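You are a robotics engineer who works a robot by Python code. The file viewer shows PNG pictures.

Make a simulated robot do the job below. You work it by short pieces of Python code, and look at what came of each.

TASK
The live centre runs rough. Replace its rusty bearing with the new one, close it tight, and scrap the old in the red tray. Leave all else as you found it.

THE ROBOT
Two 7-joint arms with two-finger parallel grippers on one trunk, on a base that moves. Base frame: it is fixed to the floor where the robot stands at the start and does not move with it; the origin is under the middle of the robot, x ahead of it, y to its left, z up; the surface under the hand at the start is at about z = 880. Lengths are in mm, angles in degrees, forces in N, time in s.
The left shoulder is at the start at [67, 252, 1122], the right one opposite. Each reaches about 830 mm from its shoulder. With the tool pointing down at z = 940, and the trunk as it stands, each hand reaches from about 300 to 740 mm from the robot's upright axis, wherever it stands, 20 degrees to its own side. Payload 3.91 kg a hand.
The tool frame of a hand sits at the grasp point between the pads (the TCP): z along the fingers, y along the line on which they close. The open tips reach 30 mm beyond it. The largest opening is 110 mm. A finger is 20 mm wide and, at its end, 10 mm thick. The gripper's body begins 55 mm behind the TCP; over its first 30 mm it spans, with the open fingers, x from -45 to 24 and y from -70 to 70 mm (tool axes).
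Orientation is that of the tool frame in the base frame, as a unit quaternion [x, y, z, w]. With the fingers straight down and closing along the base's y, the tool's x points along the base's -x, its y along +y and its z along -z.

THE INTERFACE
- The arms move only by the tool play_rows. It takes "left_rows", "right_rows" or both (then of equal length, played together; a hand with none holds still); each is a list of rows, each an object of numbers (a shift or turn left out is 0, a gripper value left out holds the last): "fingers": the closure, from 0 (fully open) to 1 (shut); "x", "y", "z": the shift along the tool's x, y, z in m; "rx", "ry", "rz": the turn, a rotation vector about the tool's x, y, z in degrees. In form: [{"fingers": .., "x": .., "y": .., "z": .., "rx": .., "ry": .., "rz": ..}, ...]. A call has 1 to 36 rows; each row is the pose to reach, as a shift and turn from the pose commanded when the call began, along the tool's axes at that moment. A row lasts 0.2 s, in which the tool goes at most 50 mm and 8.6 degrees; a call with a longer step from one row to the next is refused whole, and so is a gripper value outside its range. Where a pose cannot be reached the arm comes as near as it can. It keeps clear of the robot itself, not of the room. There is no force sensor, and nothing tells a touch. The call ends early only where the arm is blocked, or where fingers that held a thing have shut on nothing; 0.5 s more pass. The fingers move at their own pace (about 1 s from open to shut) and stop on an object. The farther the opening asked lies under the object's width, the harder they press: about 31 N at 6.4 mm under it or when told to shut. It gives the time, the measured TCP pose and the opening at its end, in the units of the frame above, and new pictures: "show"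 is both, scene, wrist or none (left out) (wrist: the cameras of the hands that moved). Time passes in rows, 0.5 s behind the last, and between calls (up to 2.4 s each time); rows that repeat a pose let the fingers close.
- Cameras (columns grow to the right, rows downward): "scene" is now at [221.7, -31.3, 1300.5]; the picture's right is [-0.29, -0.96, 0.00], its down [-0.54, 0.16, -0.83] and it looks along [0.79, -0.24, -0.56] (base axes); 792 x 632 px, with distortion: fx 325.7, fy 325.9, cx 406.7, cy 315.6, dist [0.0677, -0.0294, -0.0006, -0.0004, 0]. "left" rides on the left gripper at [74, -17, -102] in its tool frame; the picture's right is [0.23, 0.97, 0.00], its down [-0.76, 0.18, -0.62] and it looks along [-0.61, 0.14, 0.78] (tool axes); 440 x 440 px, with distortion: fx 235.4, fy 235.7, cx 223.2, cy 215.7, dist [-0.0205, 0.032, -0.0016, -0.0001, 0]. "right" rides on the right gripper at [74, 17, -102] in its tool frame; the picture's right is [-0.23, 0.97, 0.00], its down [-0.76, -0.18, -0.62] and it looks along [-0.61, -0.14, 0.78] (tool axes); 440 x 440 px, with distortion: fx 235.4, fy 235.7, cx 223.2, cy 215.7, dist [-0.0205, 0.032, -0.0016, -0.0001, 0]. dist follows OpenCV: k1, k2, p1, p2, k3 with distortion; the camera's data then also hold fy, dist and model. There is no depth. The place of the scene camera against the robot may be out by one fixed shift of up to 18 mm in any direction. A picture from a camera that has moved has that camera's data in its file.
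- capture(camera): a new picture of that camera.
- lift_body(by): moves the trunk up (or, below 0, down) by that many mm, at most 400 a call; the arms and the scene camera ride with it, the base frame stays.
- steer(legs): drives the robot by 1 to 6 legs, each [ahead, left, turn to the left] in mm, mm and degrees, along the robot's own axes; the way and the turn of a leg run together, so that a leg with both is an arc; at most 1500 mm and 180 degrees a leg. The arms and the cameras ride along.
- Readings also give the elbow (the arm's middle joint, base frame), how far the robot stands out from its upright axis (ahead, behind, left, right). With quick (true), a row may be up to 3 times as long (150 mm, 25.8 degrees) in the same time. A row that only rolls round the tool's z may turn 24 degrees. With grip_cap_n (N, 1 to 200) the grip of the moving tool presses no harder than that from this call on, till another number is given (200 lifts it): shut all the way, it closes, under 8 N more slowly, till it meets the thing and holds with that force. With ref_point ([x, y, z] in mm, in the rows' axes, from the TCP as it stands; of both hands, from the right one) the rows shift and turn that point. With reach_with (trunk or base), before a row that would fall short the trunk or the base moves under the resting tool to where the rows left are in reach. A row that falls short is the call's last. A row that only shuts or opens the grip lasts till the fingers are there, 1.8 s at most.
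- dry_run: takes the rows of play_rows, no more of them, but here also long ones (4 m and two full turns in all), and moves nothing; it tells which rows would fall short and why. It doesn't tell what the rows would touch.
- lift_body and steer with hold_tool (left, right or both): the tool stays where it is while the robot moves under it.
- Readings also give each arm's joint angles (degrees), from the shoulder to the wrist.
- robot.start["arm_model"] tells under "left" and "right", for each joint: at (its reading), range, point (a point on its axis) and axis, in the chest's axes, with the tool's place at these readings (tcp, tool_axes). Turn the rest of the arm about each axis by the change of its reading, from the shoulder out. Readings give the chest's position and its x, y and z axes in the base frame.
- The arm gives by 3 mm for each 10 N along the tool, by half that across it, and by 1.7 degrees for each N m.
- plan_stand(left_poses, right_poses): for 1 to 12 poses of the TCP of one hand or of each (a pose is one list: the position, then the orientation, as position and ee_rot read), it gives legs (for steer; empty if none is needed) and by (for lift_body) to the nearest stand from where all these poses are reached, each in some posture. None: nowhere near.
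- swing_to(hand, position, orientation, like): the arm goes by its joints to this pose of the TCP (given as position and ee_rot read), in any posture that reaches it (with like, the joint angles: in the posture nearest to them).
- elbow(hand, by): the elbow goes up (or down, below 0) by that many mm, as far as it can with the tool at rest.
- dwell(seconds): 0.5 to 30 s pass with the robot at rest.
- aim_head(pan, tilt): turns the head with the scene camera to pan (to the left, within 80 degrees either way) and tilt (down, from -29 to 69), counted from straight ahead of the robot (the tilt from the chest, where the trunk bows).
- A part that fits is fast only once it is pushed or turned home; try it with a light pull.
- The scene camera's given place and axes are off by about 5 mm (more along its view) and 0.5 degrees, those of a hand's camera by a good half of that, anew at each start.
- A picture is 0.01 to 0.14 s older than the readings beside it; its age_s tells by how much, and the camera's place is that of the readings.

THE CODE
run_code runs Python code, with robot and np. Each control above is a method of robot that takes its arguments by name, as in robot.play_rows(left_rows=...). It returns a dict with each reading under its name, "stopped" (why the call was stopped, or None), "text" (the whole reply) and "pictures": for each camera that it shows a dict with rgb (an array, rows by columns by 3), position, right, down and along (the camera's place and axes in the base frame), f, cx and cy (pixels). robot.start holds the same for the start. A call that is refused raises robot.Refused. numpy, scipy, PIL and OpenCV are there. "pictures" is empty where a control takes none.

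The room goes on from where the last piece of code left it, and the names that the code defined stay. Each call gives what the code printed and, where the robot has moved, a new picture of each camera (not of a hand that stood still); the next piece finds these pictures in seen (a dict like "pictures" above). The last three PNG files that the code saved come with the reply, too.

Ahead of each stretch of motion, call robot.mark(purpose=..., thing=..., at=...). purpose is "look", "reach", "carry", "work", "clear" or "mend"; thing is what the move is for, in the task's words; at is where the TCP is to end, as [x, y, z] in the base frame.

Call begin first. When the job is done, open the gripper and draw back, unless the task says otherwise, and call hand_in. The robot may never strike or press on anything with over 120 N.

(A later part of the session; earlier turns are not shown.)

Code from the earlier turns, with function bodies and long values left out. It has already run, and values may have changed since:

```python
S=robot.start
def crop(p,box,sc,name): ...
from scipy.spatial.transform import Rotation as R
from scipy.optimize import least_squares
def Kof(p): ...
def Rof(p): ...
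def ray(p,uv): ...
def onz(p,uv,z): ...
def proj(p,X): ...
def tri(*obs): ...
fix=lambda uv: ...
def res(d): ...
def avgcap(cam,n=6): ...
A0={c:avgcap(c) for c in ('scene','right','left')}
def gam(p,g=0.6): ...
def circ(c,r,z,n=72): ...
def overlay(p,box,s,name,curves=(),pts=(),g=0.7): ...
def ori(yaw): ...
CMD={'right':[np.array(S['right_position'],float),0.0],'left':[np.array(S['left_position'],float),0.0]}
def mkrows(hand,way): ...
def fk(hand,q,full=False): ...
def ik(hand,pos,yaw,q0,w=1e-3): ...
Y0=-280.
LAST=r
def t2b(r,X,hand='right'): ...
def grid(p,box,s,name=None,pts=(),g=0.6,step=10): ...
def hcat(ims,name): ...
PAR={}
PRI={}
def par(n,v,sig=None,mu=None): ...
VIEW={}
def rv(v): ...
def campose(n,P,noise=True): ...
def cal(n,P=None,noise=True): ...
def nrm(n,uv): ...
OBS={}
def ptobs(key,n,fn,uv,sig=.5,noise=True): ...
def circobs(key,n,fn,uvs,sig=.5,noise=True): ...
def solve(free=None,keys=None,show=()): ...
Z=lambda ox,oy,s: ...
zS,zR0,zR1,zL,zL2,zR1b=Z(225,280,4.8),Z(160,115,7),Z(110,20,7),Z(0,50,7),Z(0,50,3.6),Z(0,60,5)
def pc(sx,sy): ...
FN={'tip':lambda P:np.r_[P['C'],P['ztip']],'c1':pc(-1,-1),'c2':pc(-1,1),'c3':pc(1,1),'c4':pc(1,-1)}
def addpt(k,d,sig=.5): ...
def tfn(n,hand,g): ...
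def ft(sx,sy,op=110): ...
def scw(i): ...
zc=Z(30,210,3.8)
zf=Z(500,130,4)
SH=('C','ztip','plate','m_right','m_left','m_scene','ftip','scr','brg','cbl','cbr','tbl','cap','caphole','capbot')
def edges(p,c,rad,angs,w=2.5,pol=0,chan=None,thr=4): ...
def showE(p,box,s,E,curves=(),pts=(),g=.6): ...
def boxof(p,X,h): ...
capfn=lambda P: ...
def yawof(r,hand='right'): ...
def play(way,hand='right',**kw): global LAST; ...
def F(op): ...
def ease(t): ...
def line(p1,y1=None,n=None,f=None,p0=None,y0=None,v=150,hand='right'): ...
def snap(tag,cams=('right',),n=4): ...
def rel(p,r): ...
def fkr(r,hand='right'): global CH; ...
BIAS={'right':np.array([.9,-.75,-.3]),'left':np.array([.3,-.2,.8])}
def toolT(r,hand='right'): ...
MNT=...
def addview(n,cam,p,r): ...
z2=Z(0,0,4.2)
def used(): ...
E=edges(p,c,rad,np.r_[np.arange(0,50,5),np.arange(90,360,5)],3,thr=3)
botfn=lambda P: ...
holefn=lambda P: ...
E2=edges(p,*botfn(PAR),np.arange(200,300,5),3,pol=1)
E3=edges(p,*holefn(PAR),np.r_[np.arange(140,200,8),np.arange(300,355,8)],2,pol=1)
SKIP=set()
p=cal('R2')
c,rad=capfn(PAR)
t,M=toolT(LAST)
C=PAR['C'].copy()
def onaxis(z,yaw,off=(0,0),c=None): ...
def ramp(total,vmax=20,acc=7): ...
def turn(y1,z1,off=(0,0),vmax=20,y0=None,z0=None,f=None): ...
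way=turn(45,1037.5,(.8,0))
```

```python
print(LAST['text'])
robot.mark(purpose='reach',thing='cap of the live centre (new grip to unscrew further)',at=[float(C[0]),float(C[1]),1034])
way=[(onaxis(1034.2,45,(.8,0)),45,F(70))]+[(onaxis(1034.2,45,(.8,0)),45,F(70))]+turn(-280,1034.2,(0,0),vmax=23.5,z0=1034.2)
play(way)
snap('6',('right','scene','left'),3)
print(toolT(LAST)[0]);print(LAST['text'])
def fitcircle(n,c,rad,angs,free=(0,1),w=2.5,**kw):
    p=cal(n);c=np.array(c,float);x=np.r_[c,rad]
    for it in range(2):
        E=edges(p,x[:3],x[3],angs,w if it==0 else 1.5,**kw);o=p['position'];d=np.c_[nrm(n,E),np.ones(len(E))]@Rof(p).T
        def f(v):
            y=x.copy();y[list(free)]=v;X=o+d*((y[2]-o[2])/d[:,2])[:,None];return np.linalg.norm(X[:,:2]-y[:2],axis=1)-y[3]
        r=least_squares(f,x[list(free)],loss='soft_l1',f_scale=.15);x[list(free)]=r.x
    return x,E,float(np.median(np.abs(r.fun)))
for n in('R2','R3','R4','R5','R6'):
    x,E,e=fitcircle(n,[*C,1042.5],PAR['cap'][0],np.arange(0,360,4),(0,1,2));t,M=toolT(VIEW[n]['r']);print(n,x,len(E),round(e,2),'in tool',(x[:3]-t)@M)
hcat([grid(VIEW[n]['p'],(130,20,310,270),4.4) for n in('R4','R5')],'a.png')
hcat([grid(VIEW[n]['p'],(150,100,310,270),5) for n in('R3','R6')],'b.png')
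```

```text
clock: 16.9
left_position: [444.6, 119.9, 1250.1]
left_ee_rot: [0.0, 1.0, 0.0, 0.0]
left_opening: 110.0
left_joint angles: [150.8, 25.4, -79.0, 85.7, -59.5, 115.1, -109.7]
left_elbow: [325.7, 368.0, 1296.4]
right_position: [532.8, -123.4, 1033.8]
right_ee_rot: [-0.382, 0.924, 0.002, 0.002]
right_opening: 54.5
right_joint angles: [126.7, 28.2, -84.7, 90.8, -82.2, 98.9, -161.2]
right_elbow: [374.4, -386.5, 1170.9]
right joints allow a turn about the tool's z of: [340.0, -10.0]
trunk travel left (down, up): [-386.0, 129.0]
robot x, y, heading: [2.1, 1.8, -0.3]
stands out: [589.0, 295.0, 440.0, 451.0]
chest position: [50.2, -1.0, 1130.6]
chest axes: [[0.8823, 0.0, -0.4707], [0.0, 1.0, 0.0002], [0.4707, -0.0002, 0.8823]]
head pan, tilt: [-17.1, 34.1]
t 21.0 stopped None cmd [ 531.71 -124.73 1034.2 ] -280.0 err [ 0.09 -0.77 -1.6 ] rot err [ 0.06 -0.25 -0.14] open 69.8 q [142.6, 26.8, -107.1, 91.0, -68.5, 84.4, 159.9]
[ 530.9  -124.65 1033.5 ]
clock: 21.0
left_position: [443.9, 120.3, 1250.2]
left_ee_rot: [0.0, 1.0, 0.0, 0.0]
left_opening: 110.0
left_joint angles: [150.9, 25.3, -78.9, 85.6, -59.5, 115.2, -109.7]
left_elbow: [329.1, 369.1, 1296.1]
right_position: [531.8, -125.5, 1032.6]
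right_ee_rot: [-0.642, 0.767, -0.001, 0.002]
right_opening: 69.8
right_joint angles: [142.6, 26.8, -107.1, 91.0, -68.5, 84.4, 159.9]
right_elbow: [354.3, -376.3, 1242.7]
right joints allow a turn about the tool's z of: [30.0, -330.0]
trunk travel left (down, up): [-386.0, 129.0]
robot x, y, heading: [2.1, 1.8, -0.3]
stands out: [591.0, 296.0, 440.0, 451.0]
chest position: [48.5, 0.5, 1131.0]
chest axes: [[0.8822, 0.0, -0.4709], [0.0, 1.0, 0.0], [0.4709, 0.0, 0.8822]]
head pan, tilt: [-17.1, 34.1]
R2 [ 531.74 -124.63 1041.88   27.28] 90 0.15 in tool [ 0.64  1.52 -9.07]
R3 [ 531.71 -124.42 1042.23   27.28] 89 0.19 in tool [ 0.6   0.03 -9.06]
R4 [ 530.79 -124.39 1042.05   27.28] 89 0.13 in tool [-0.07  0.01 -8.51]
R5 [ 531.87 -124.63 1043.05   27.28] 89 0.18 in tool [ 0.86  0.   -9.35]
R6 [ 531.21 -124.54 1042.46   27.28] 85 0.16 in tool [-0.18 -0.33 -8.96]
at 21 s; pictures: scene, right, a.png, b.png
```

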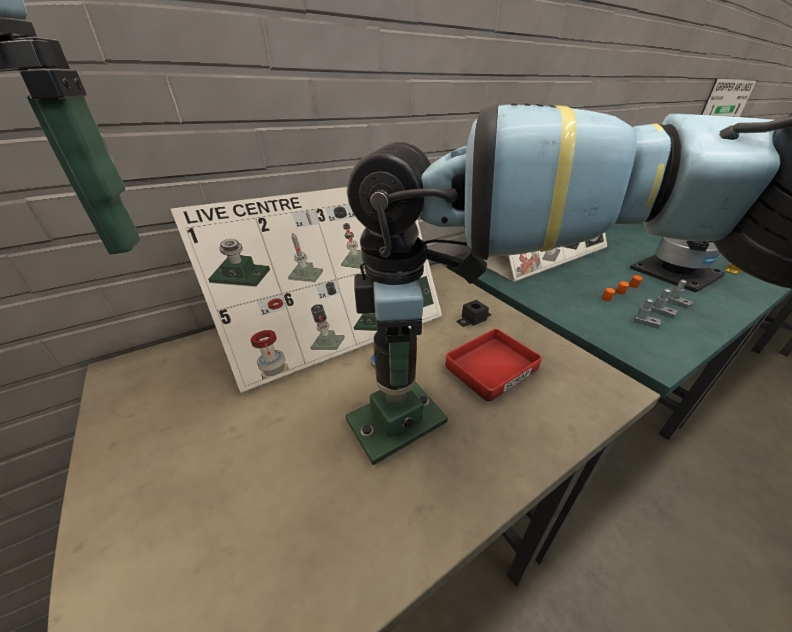

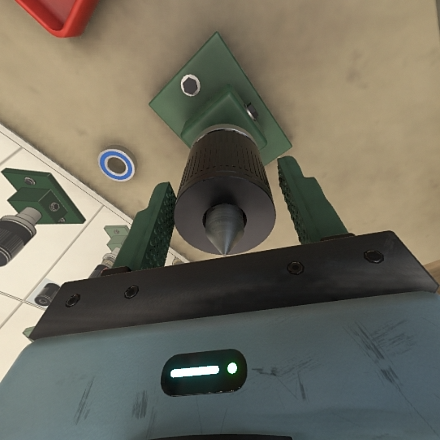

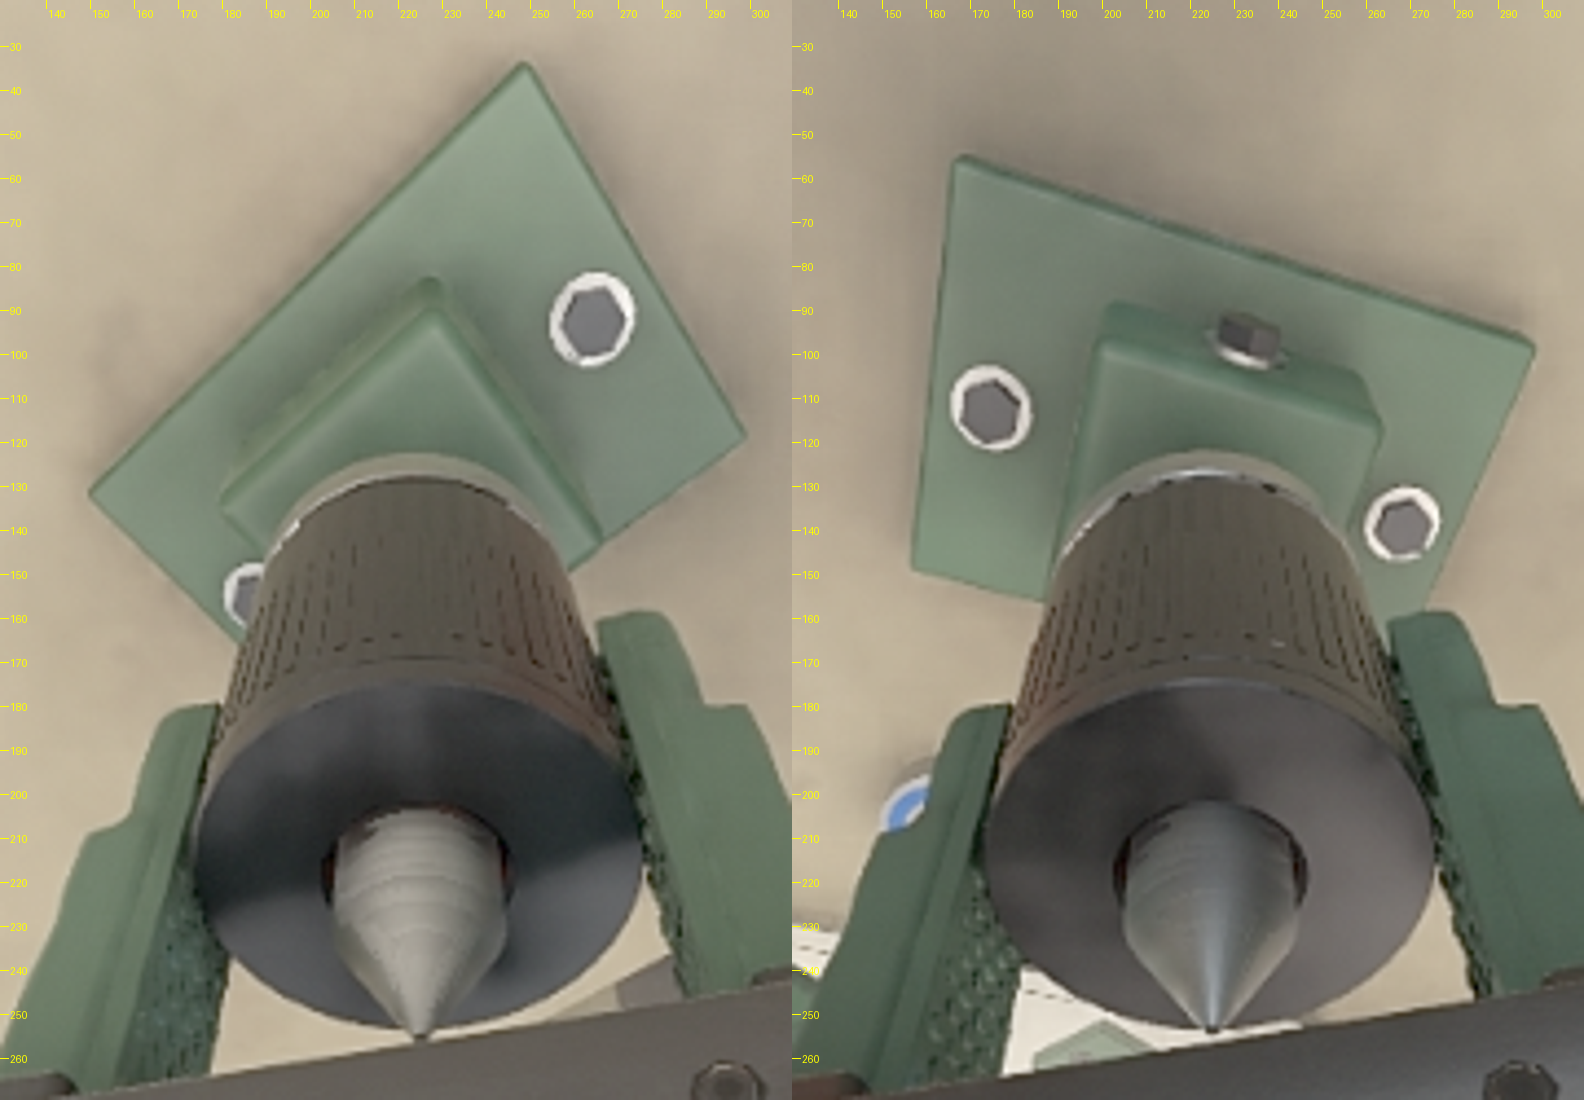

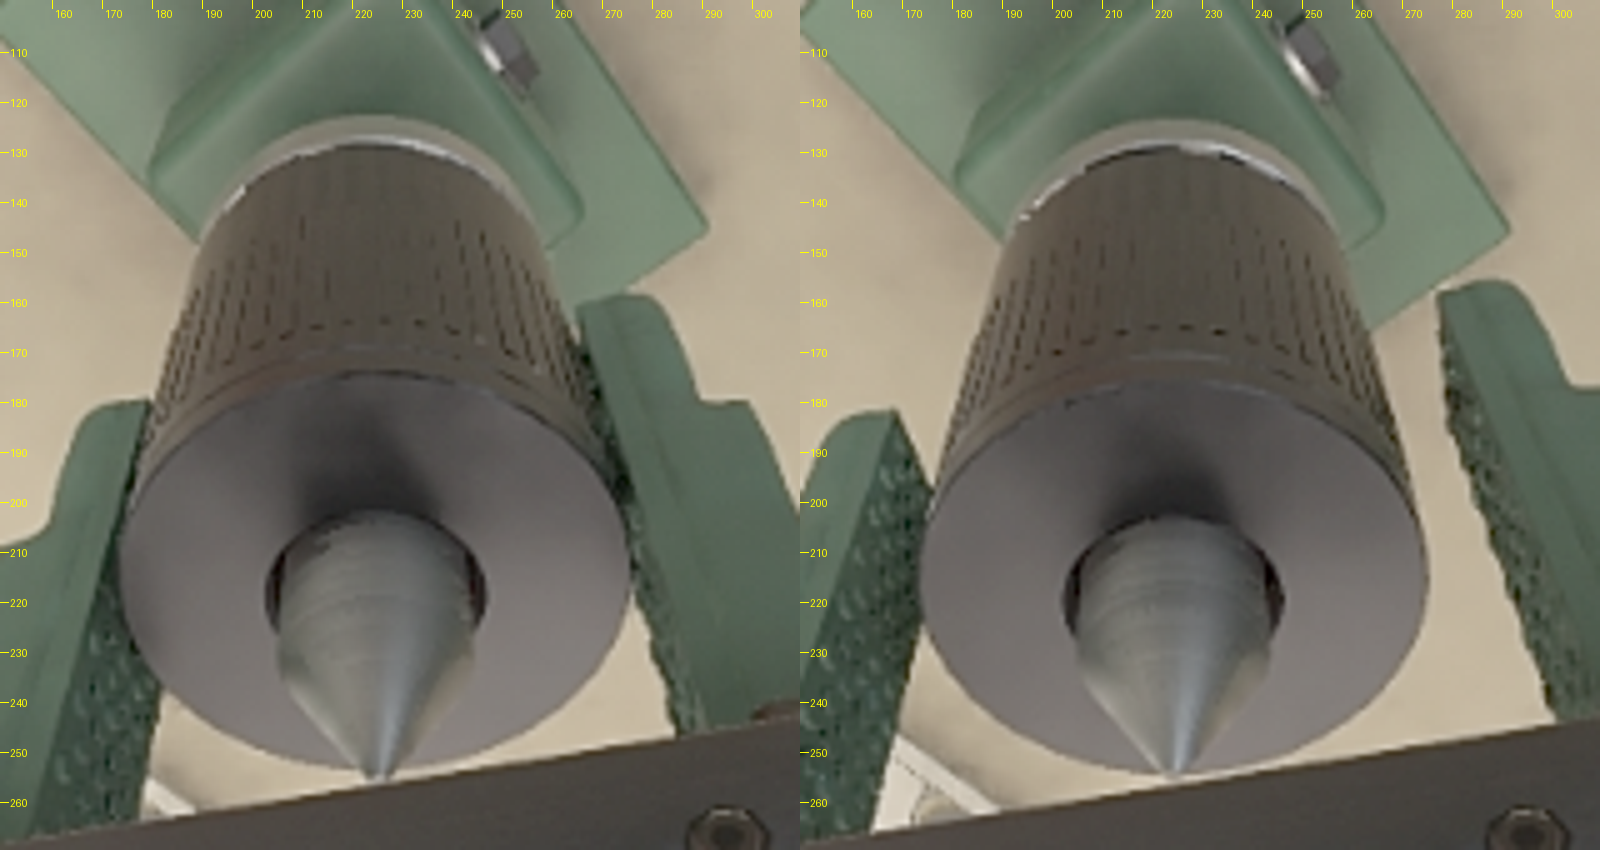

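```python
robot.mark(purpose='work',thing='cap of the live centre (unscrew)',at=[float(C[0]),float(C[1]),1038])
way=[([*C,1034.2],-280,1.)]+turn(-115,1038.5)
play(way);snap('7',('right',),2);print(toolT(LAST)[0])
if toolT(LAST)[0][2]<1036.5:
    play(turn(45,1039.2));print(toolT(LAST)[0])
snap('8',('right','scene','left'),3)
hcat([grid(VIEW[n]['p'],(150,100,310,270),5) for n in('R7','R8')],'b.png')
```

```text
t 24.0 stopped None cmd [ 531.71 -124.73 1038.5 ] -115.0 err [ 1.29 -0.87 -4.  ] rot err [0.04 0.16 0.35] open 54.1 q [132.0, 28.2, -92.0, 90.6, -77.7, 94.6, -2.5]
[ 531.8  -124.82 1034.98]
t 26.3 stopped None cmd [ 531.71 -124.73 1039.2 ] 45.0 err [-0.01 -0.97 -3.5 ] rot err [ 0.15 -0.06 -0.08] open 54.1 q [126.2, 28.2, -83.7, 90.8, -82.6, 99.8, -161.4]
[ 531.02 -124.85 1035.91]
at 26 s; pictures: scene, right, b.png
```

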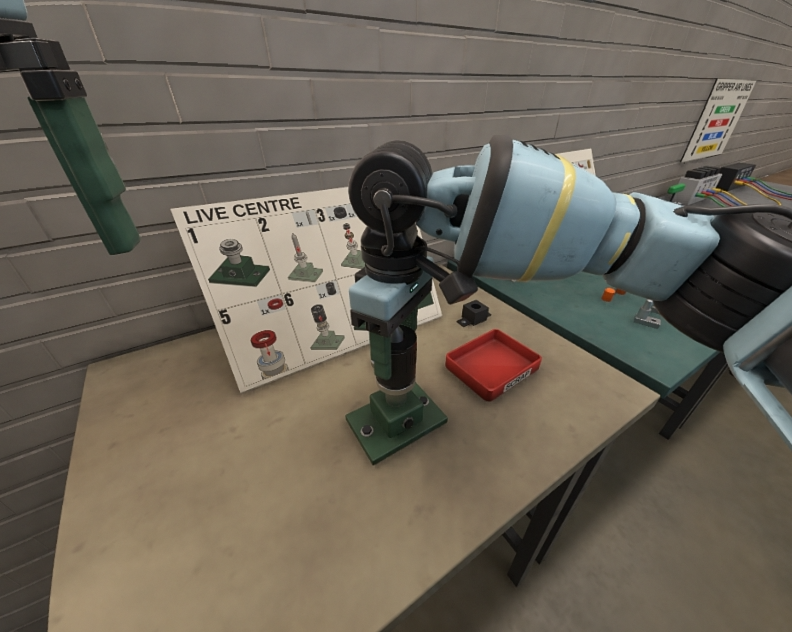

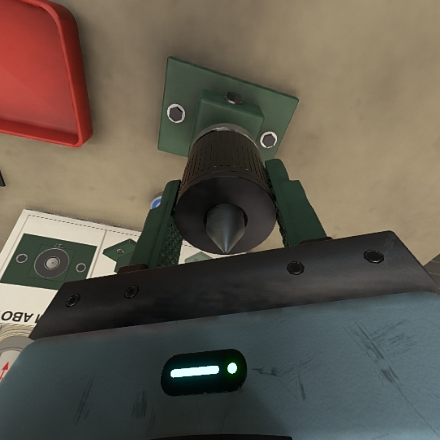

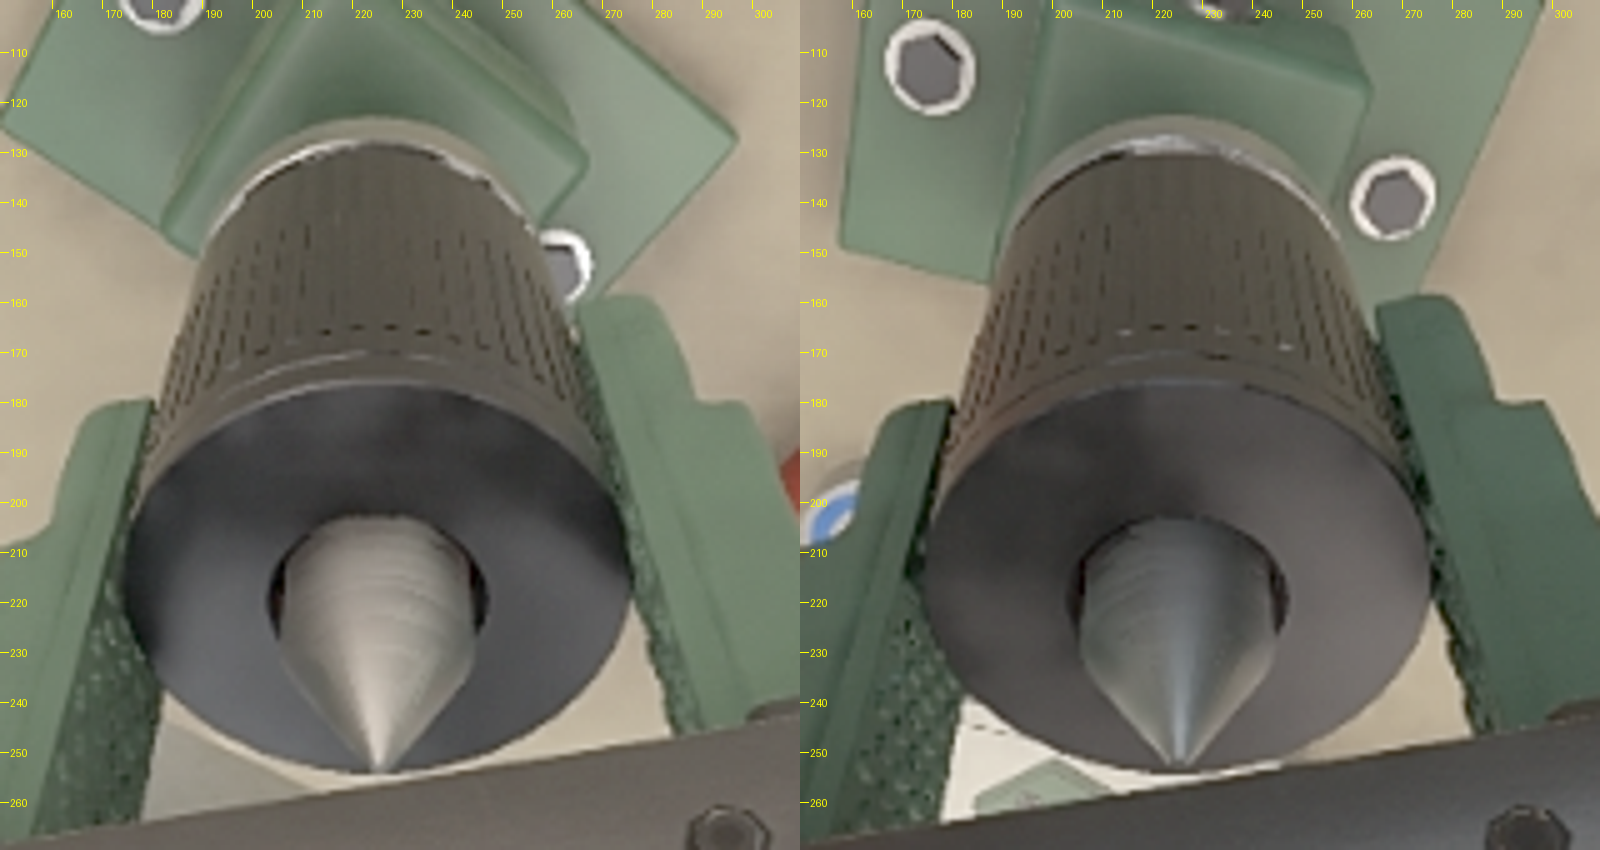

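```python
play([([*C,1041],45),([*C,1042.5],45)]);print(toolT(LAST)[0])
snap('9',('right',),3)
hcat([grid(VIEW[n]['p'],(150,100,310,270),5) for n in('R8','R9')],'b.png')
```

```text
t 26.8 stopped None cmd [ 531.71 -124.73 1042.5 ] 45.0 err [ 0.09 -0.97 -6.7 ] rot err [ 0.15 -0.06  0.03] open 54.1 q [126.2, 28.2, -83.7, 90.8, -82.6, 99.9, -161.4]
[ 531.32 -125.1  1035.8 ]
at 27 s; pictures: scene, b.png
```

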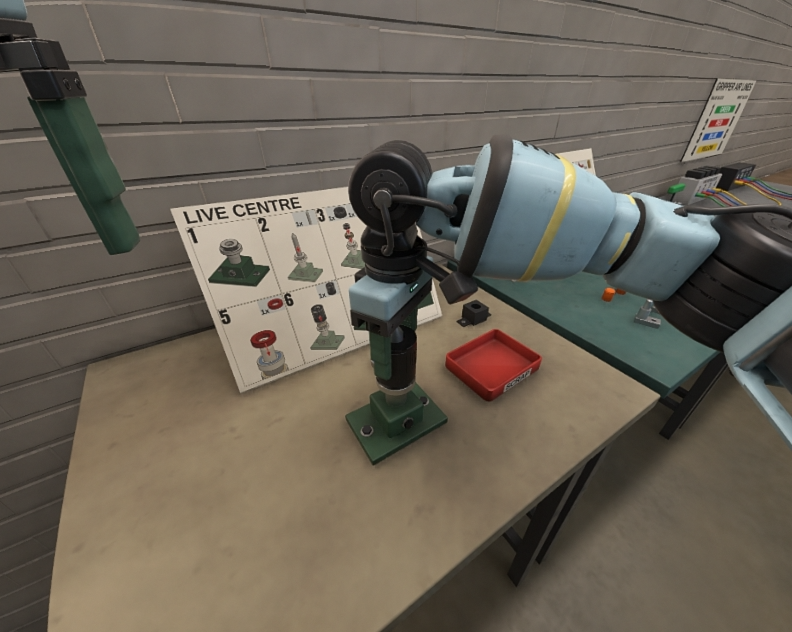

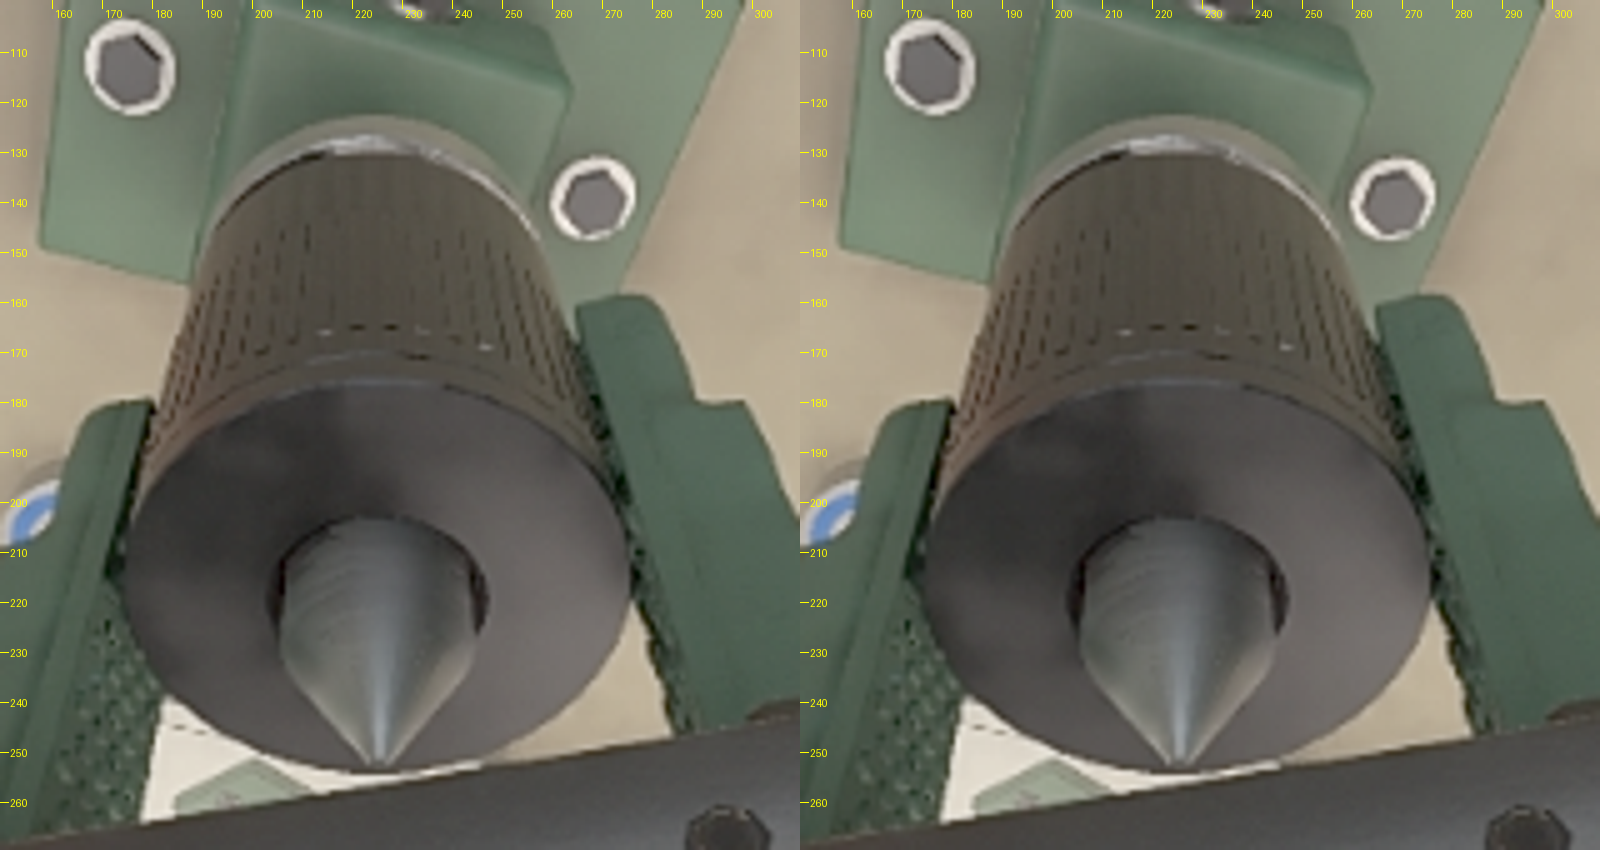

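```python
def stroke_open(z,tag):
    robot.mark(purpose='reach',thing='cap of the live centre (new grip to unscrew further)',at=[float(C[0]),float(C[1]),z])
    y=CMD['right'][1]
    play([([*C,z],y),([*C,z],y,F(70))]+turn(-280,z,vmax=23.5,z0=z))
    robot.mark(purpose='work',thing='cap of the live centre (unscrew)',at=[float(C[0]),float(C[1]),z+5])
    play([([*C,z],-280,1.)]+turn(-115,z+5));print(toolT(LAST)[0]);snap(tag+'a',('right',),2)
    if toolT(LAST)[0][2]<z+2.3:
        play(turn(45,z+5.7));print(toolT(LAST)[0])
    snap(tag,('right','scene','left'),3)
    hcat([grid(VIEW[n]['p'],(150,100,310,270),5) for n in('R'+tag+'a','R'+tag)],'b.png')
stroke_open(1035.8,'10')
```

```text
t 31.3 stopped None cmd [ 531.71 -124.73 1035.8 ] -280.0 err [ 1.29  0.53 -0.5 ] rot err [ 0.  -0.  -0.3] open 70.3 q [141.6, 26.9, -105.4, 90.5, -69.1, 85.9, 160.3]
t 34.3 stopped None cmd [ 531.71 -124.73 1040.8 ] -115.0 err [-0.01 -0.47 -4.5 ] rot err [0.   0.   0.09] open 55.1 q [132.3, 28.3, -92.1, 90.7, -77.4, 94.4, -2.6]
[ 531.46 -125.24 1036.81]
t 36.6 stopped None cmd [ 531.71 -124.73 1041.5 ] 45.0 err [-0.01 -0.67 -4.3 ] rot err [0.   0.   0.03] open 55.1 q [126.2, 27.9, -83.3, 90.5, -82.6, 100.4, -161.4]
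[ 531.16 -124.21 1037.65]
at 37 s; pictures: scene, b.png
```

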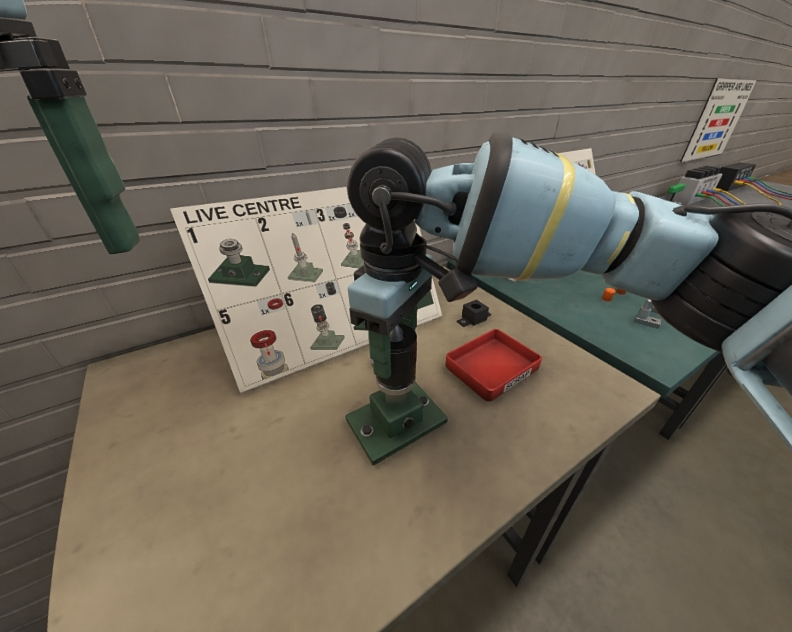

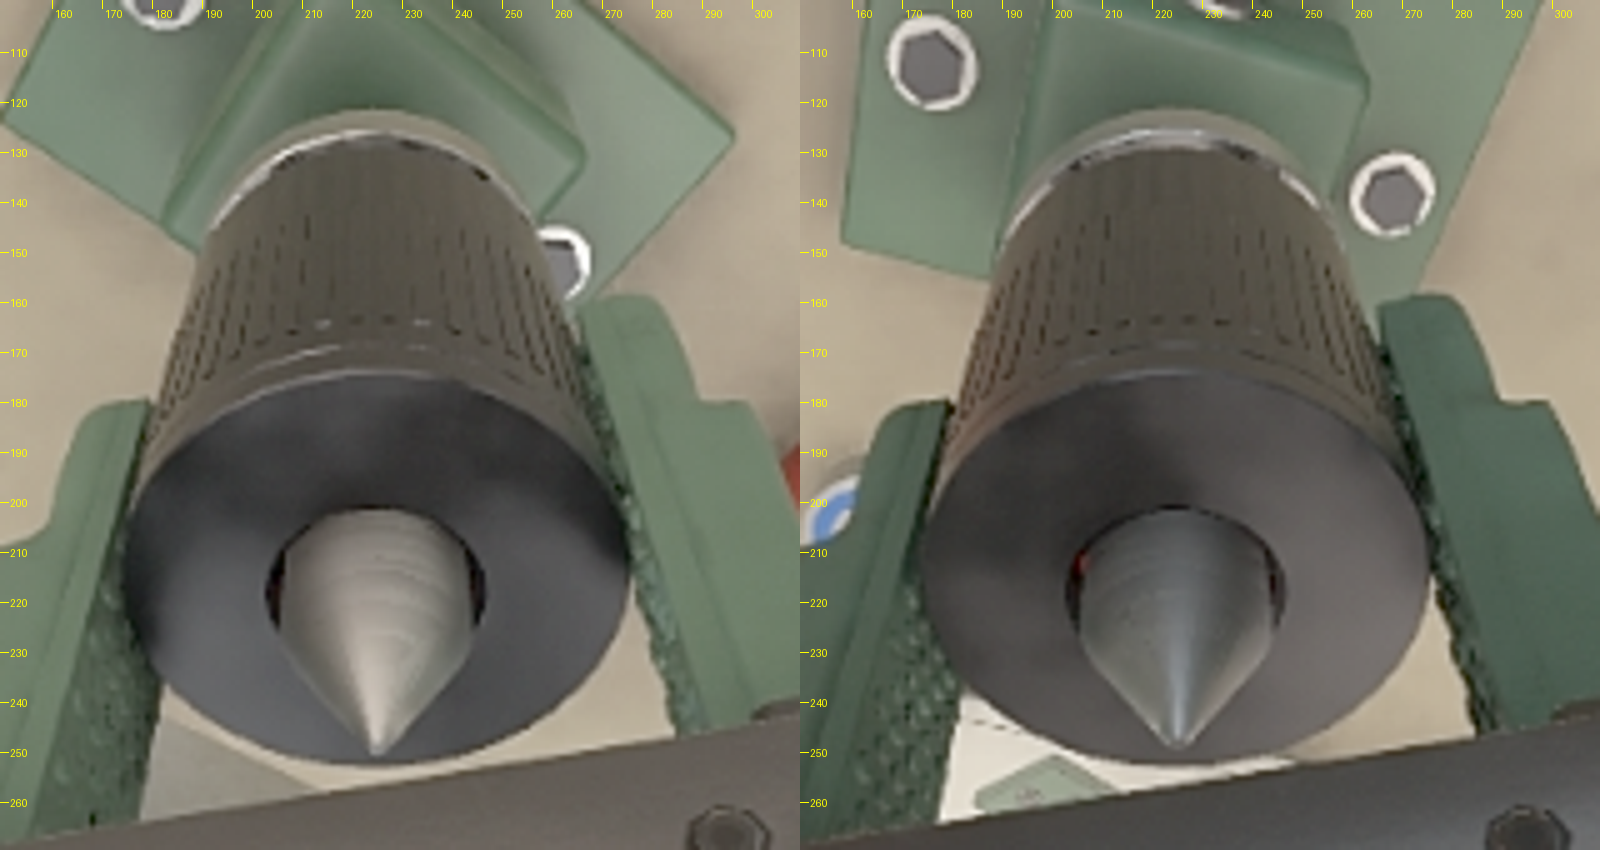

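```python
stroke_open(1037.3,'11')
```

```text
t 41.1 stopped None cmd [ 531.71 -124.73 1037.3 ] -280.0 err [-0.51 -0.87 -0.2 ] rot err [-0.01 -0.16  0.18] open 69.9 q [141.6, 27.0, -105.2, 90.7, -69.3, 85.9, 160.0]
t 44.1 stopped None cmd [ 531.71 -124.73 1042.3 ] -115.0 err [ 0.69 -1.67 -3.3 ] rot err [-0.16  0.04  0.41] open 53.8 q [131.9, 28.2, -90.9, 90.4, -77.8, 95.5, -2.6]
[ 531.84 -125.76 1038.49]
t 46.4 stopped None cmd [ 531.71 -124.73 1043.  ] 45.0 err [-0.61 -0.17 -5.4 ] rot err [ 0.04 -0.11  0.18] open 53.8 q [125.7, 27.9, -82.4, 90.5, -83.2, 101.0, -161.4]
[ 531.4  -124.93 1038.55]
at 46 s; pictures: scene, b.png
```

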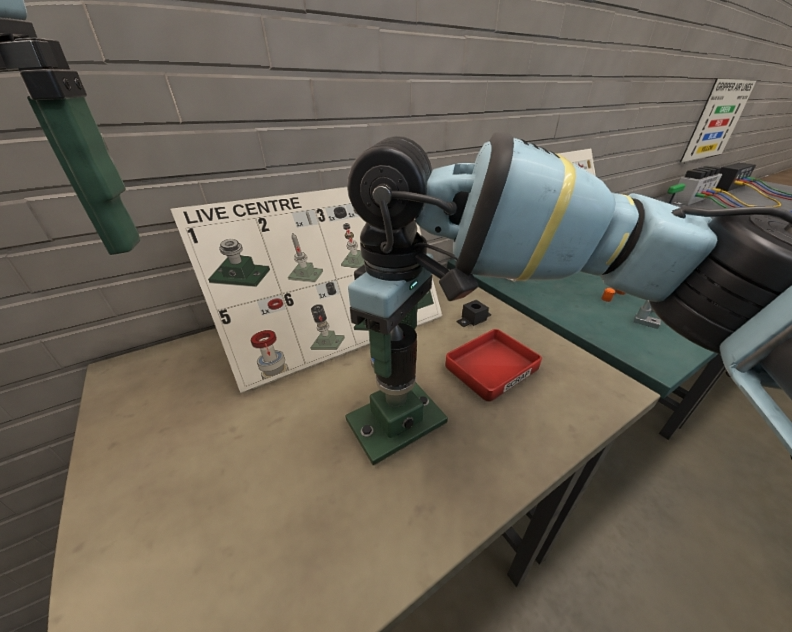

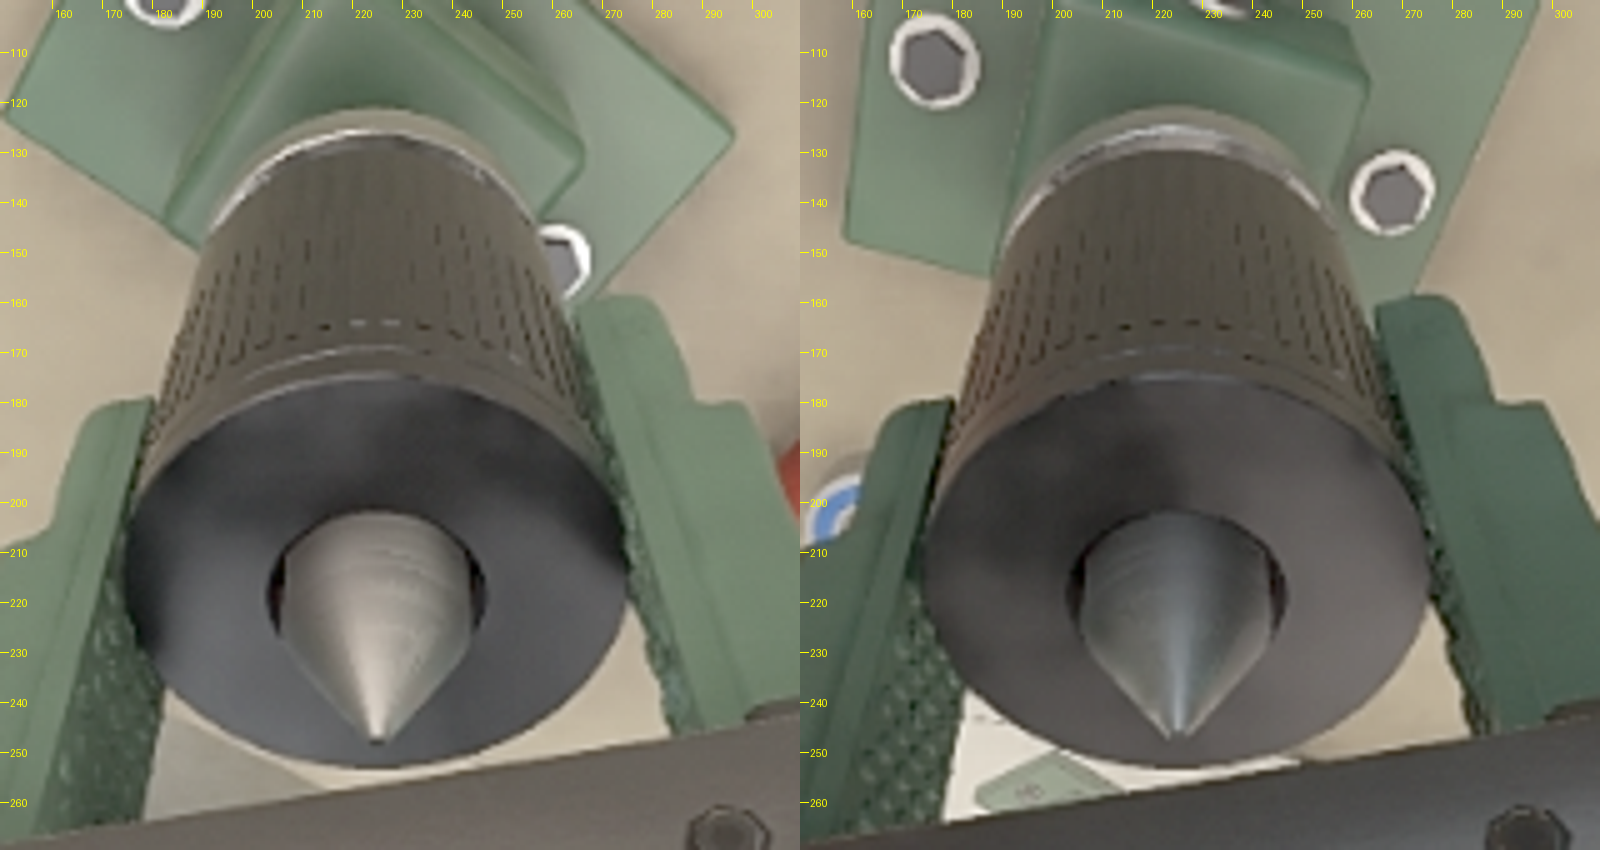

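```python
stroke_open(1038.6,'12')
hcat([grid(VIEW[n]['p'],(360,320,430,410),7) for n in('S2','S11','S12')],'a.png')
```

```text
t 50.8 stopped None cmd [ 531.71 -124.73 1038.6 ] -280.0 err [-0.61 -0.17 -1.1 ] rot err [ 0.09  0.07 -0.46] open 69.9 q [141.0, 27.1, -104.0, 90.3, -69.7, 87.0, 160.6]
t 53.8 stopped None cmd [ 531.71 -124.73 1043.6 ] -115.0 err [-0.41 -0.67 -0.6 ] rot err [0.   0.   0.35] open 54.8 q [131.4, 28.2, -89.8, 90.4, -78.3, 96.3, -2.4]
[ 531.92 -125.04 1042.83]
at 54 s; pictures: scene, right, b.png, a.png
```

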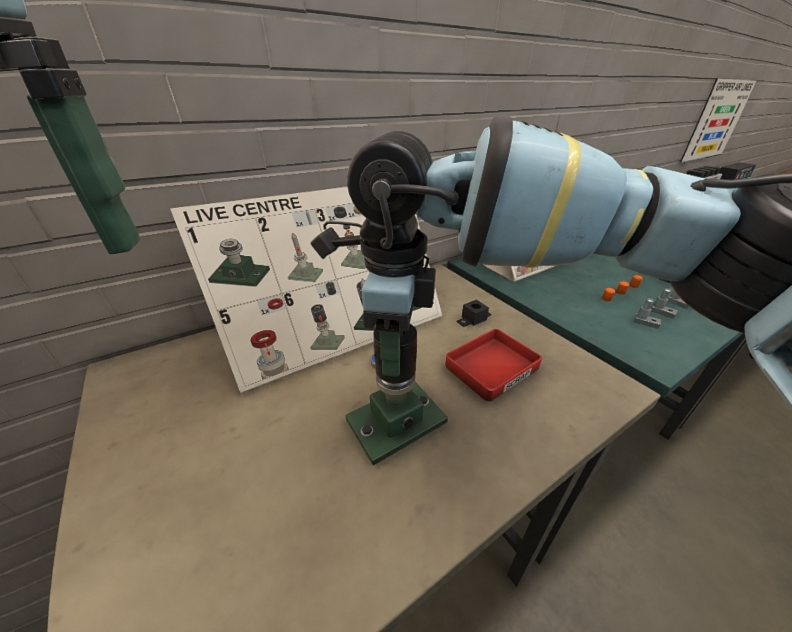

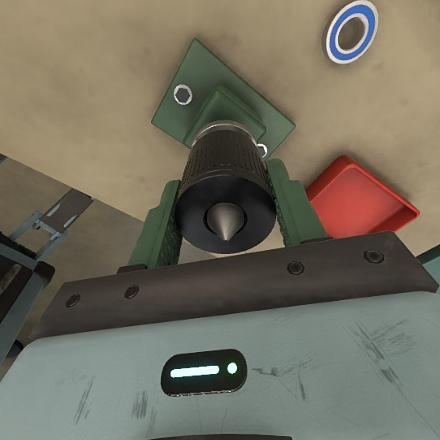

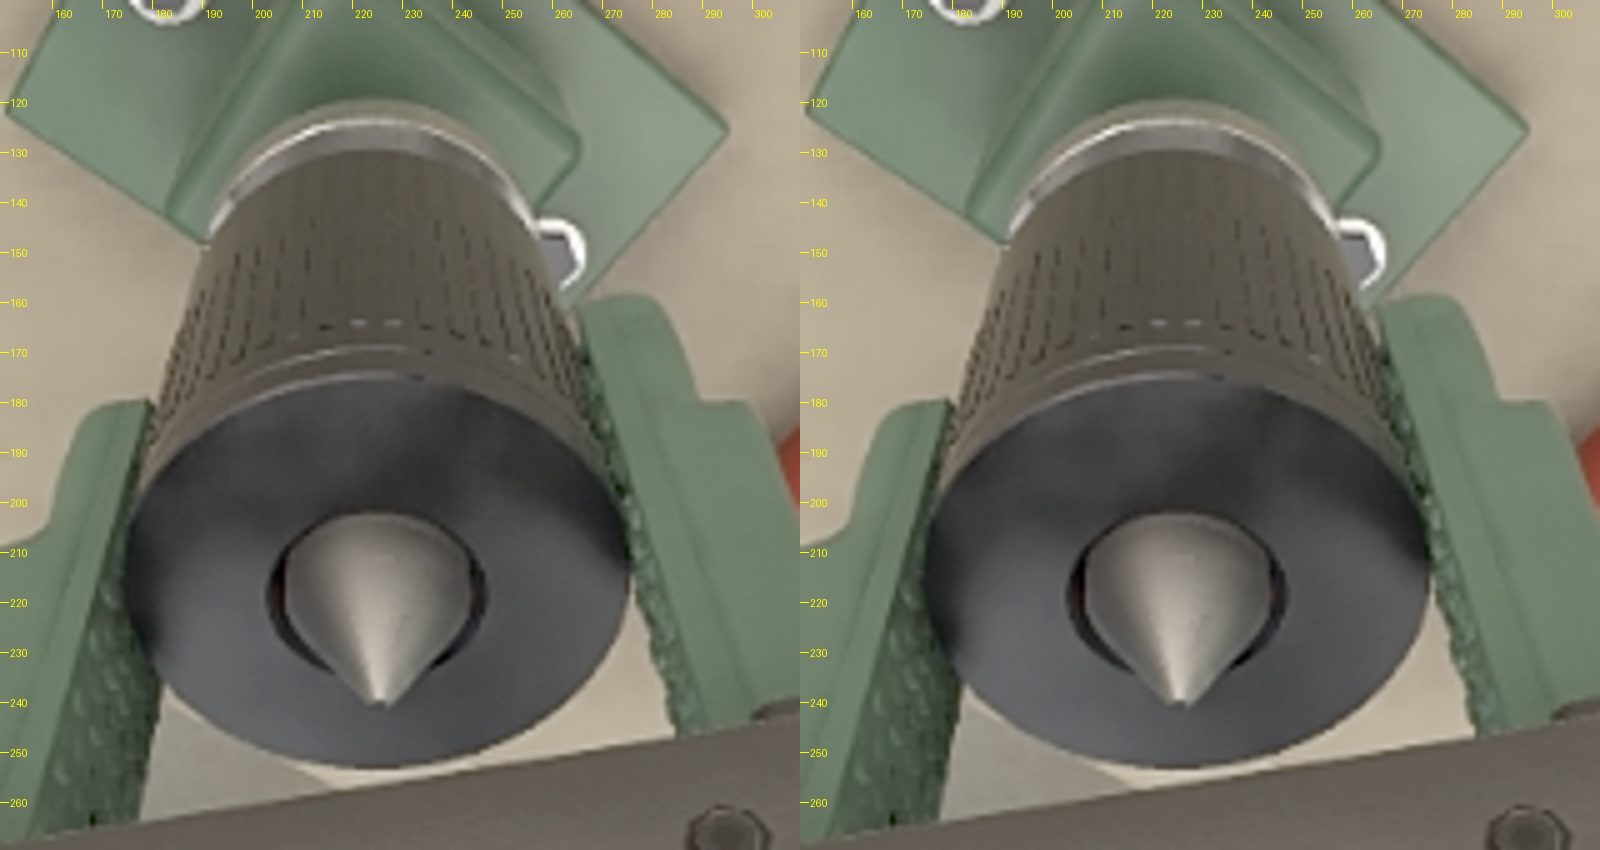

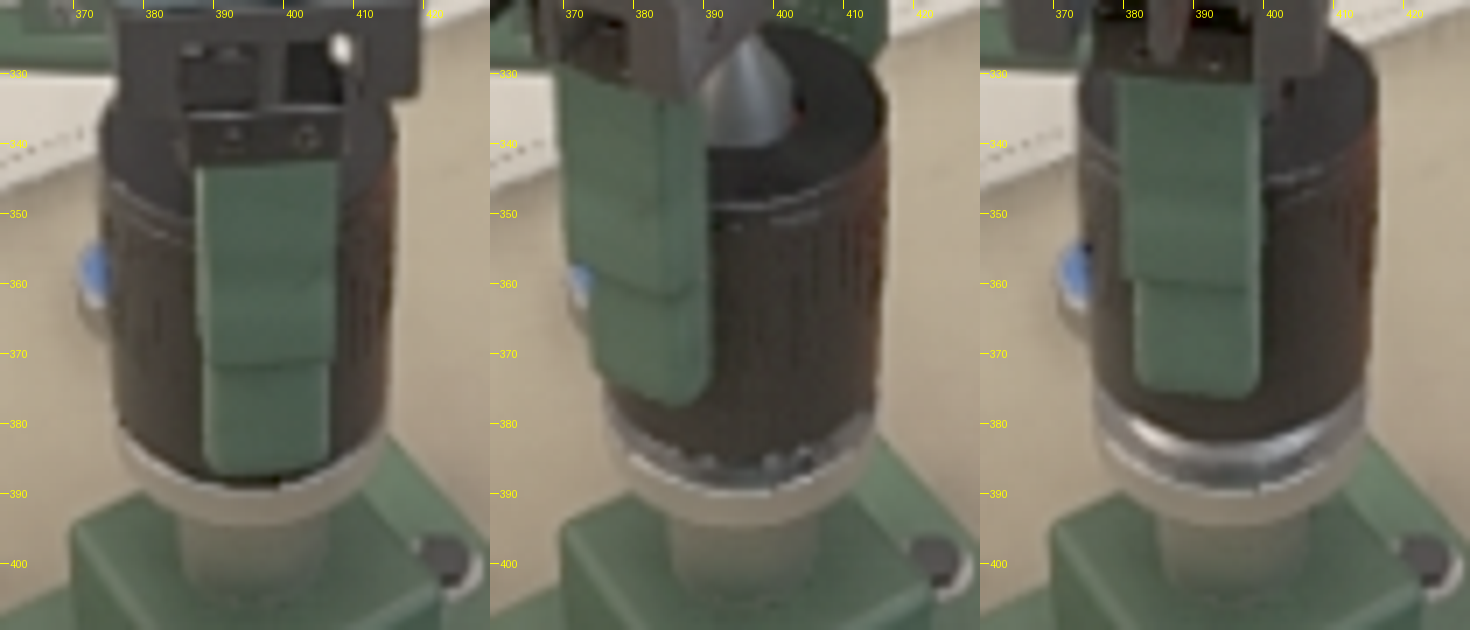

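```python
for n in VIEW:
    if n[0]=='R': PRI['n_'+n]=(np.zeros(6),np.array([.45]*3+[.08]*3))
z4=Z(130,20,4.4);z5=lambda u,v:z4(u-792,v)
for k,uv in {'c4':z4(526,62),'c1':z4(748,436),'c3':z4(88,495),'boltR':z4(592,322)}.items(): addpt(k,{'R4':uv})
for k,uv in {'c1':z5(955,158),'c2':z5(1537,346),'c4':z5(910,568),'boltR':z5(989,411),'boltL':z5(1403,528)}.items(): addpt(k,{'R5':uv})
zz=Z(150,100,5)
addpt('tip',{'R12':zz(381,704)},.8)
grid(VIEW['R12']['p'],(140,0,400,180),6,'a.png')
grid(VIEW['S12']['p'],(335,385,455,470),12,'b.png')
```

```text
at 54 s; pictures: a.png, b.png
```

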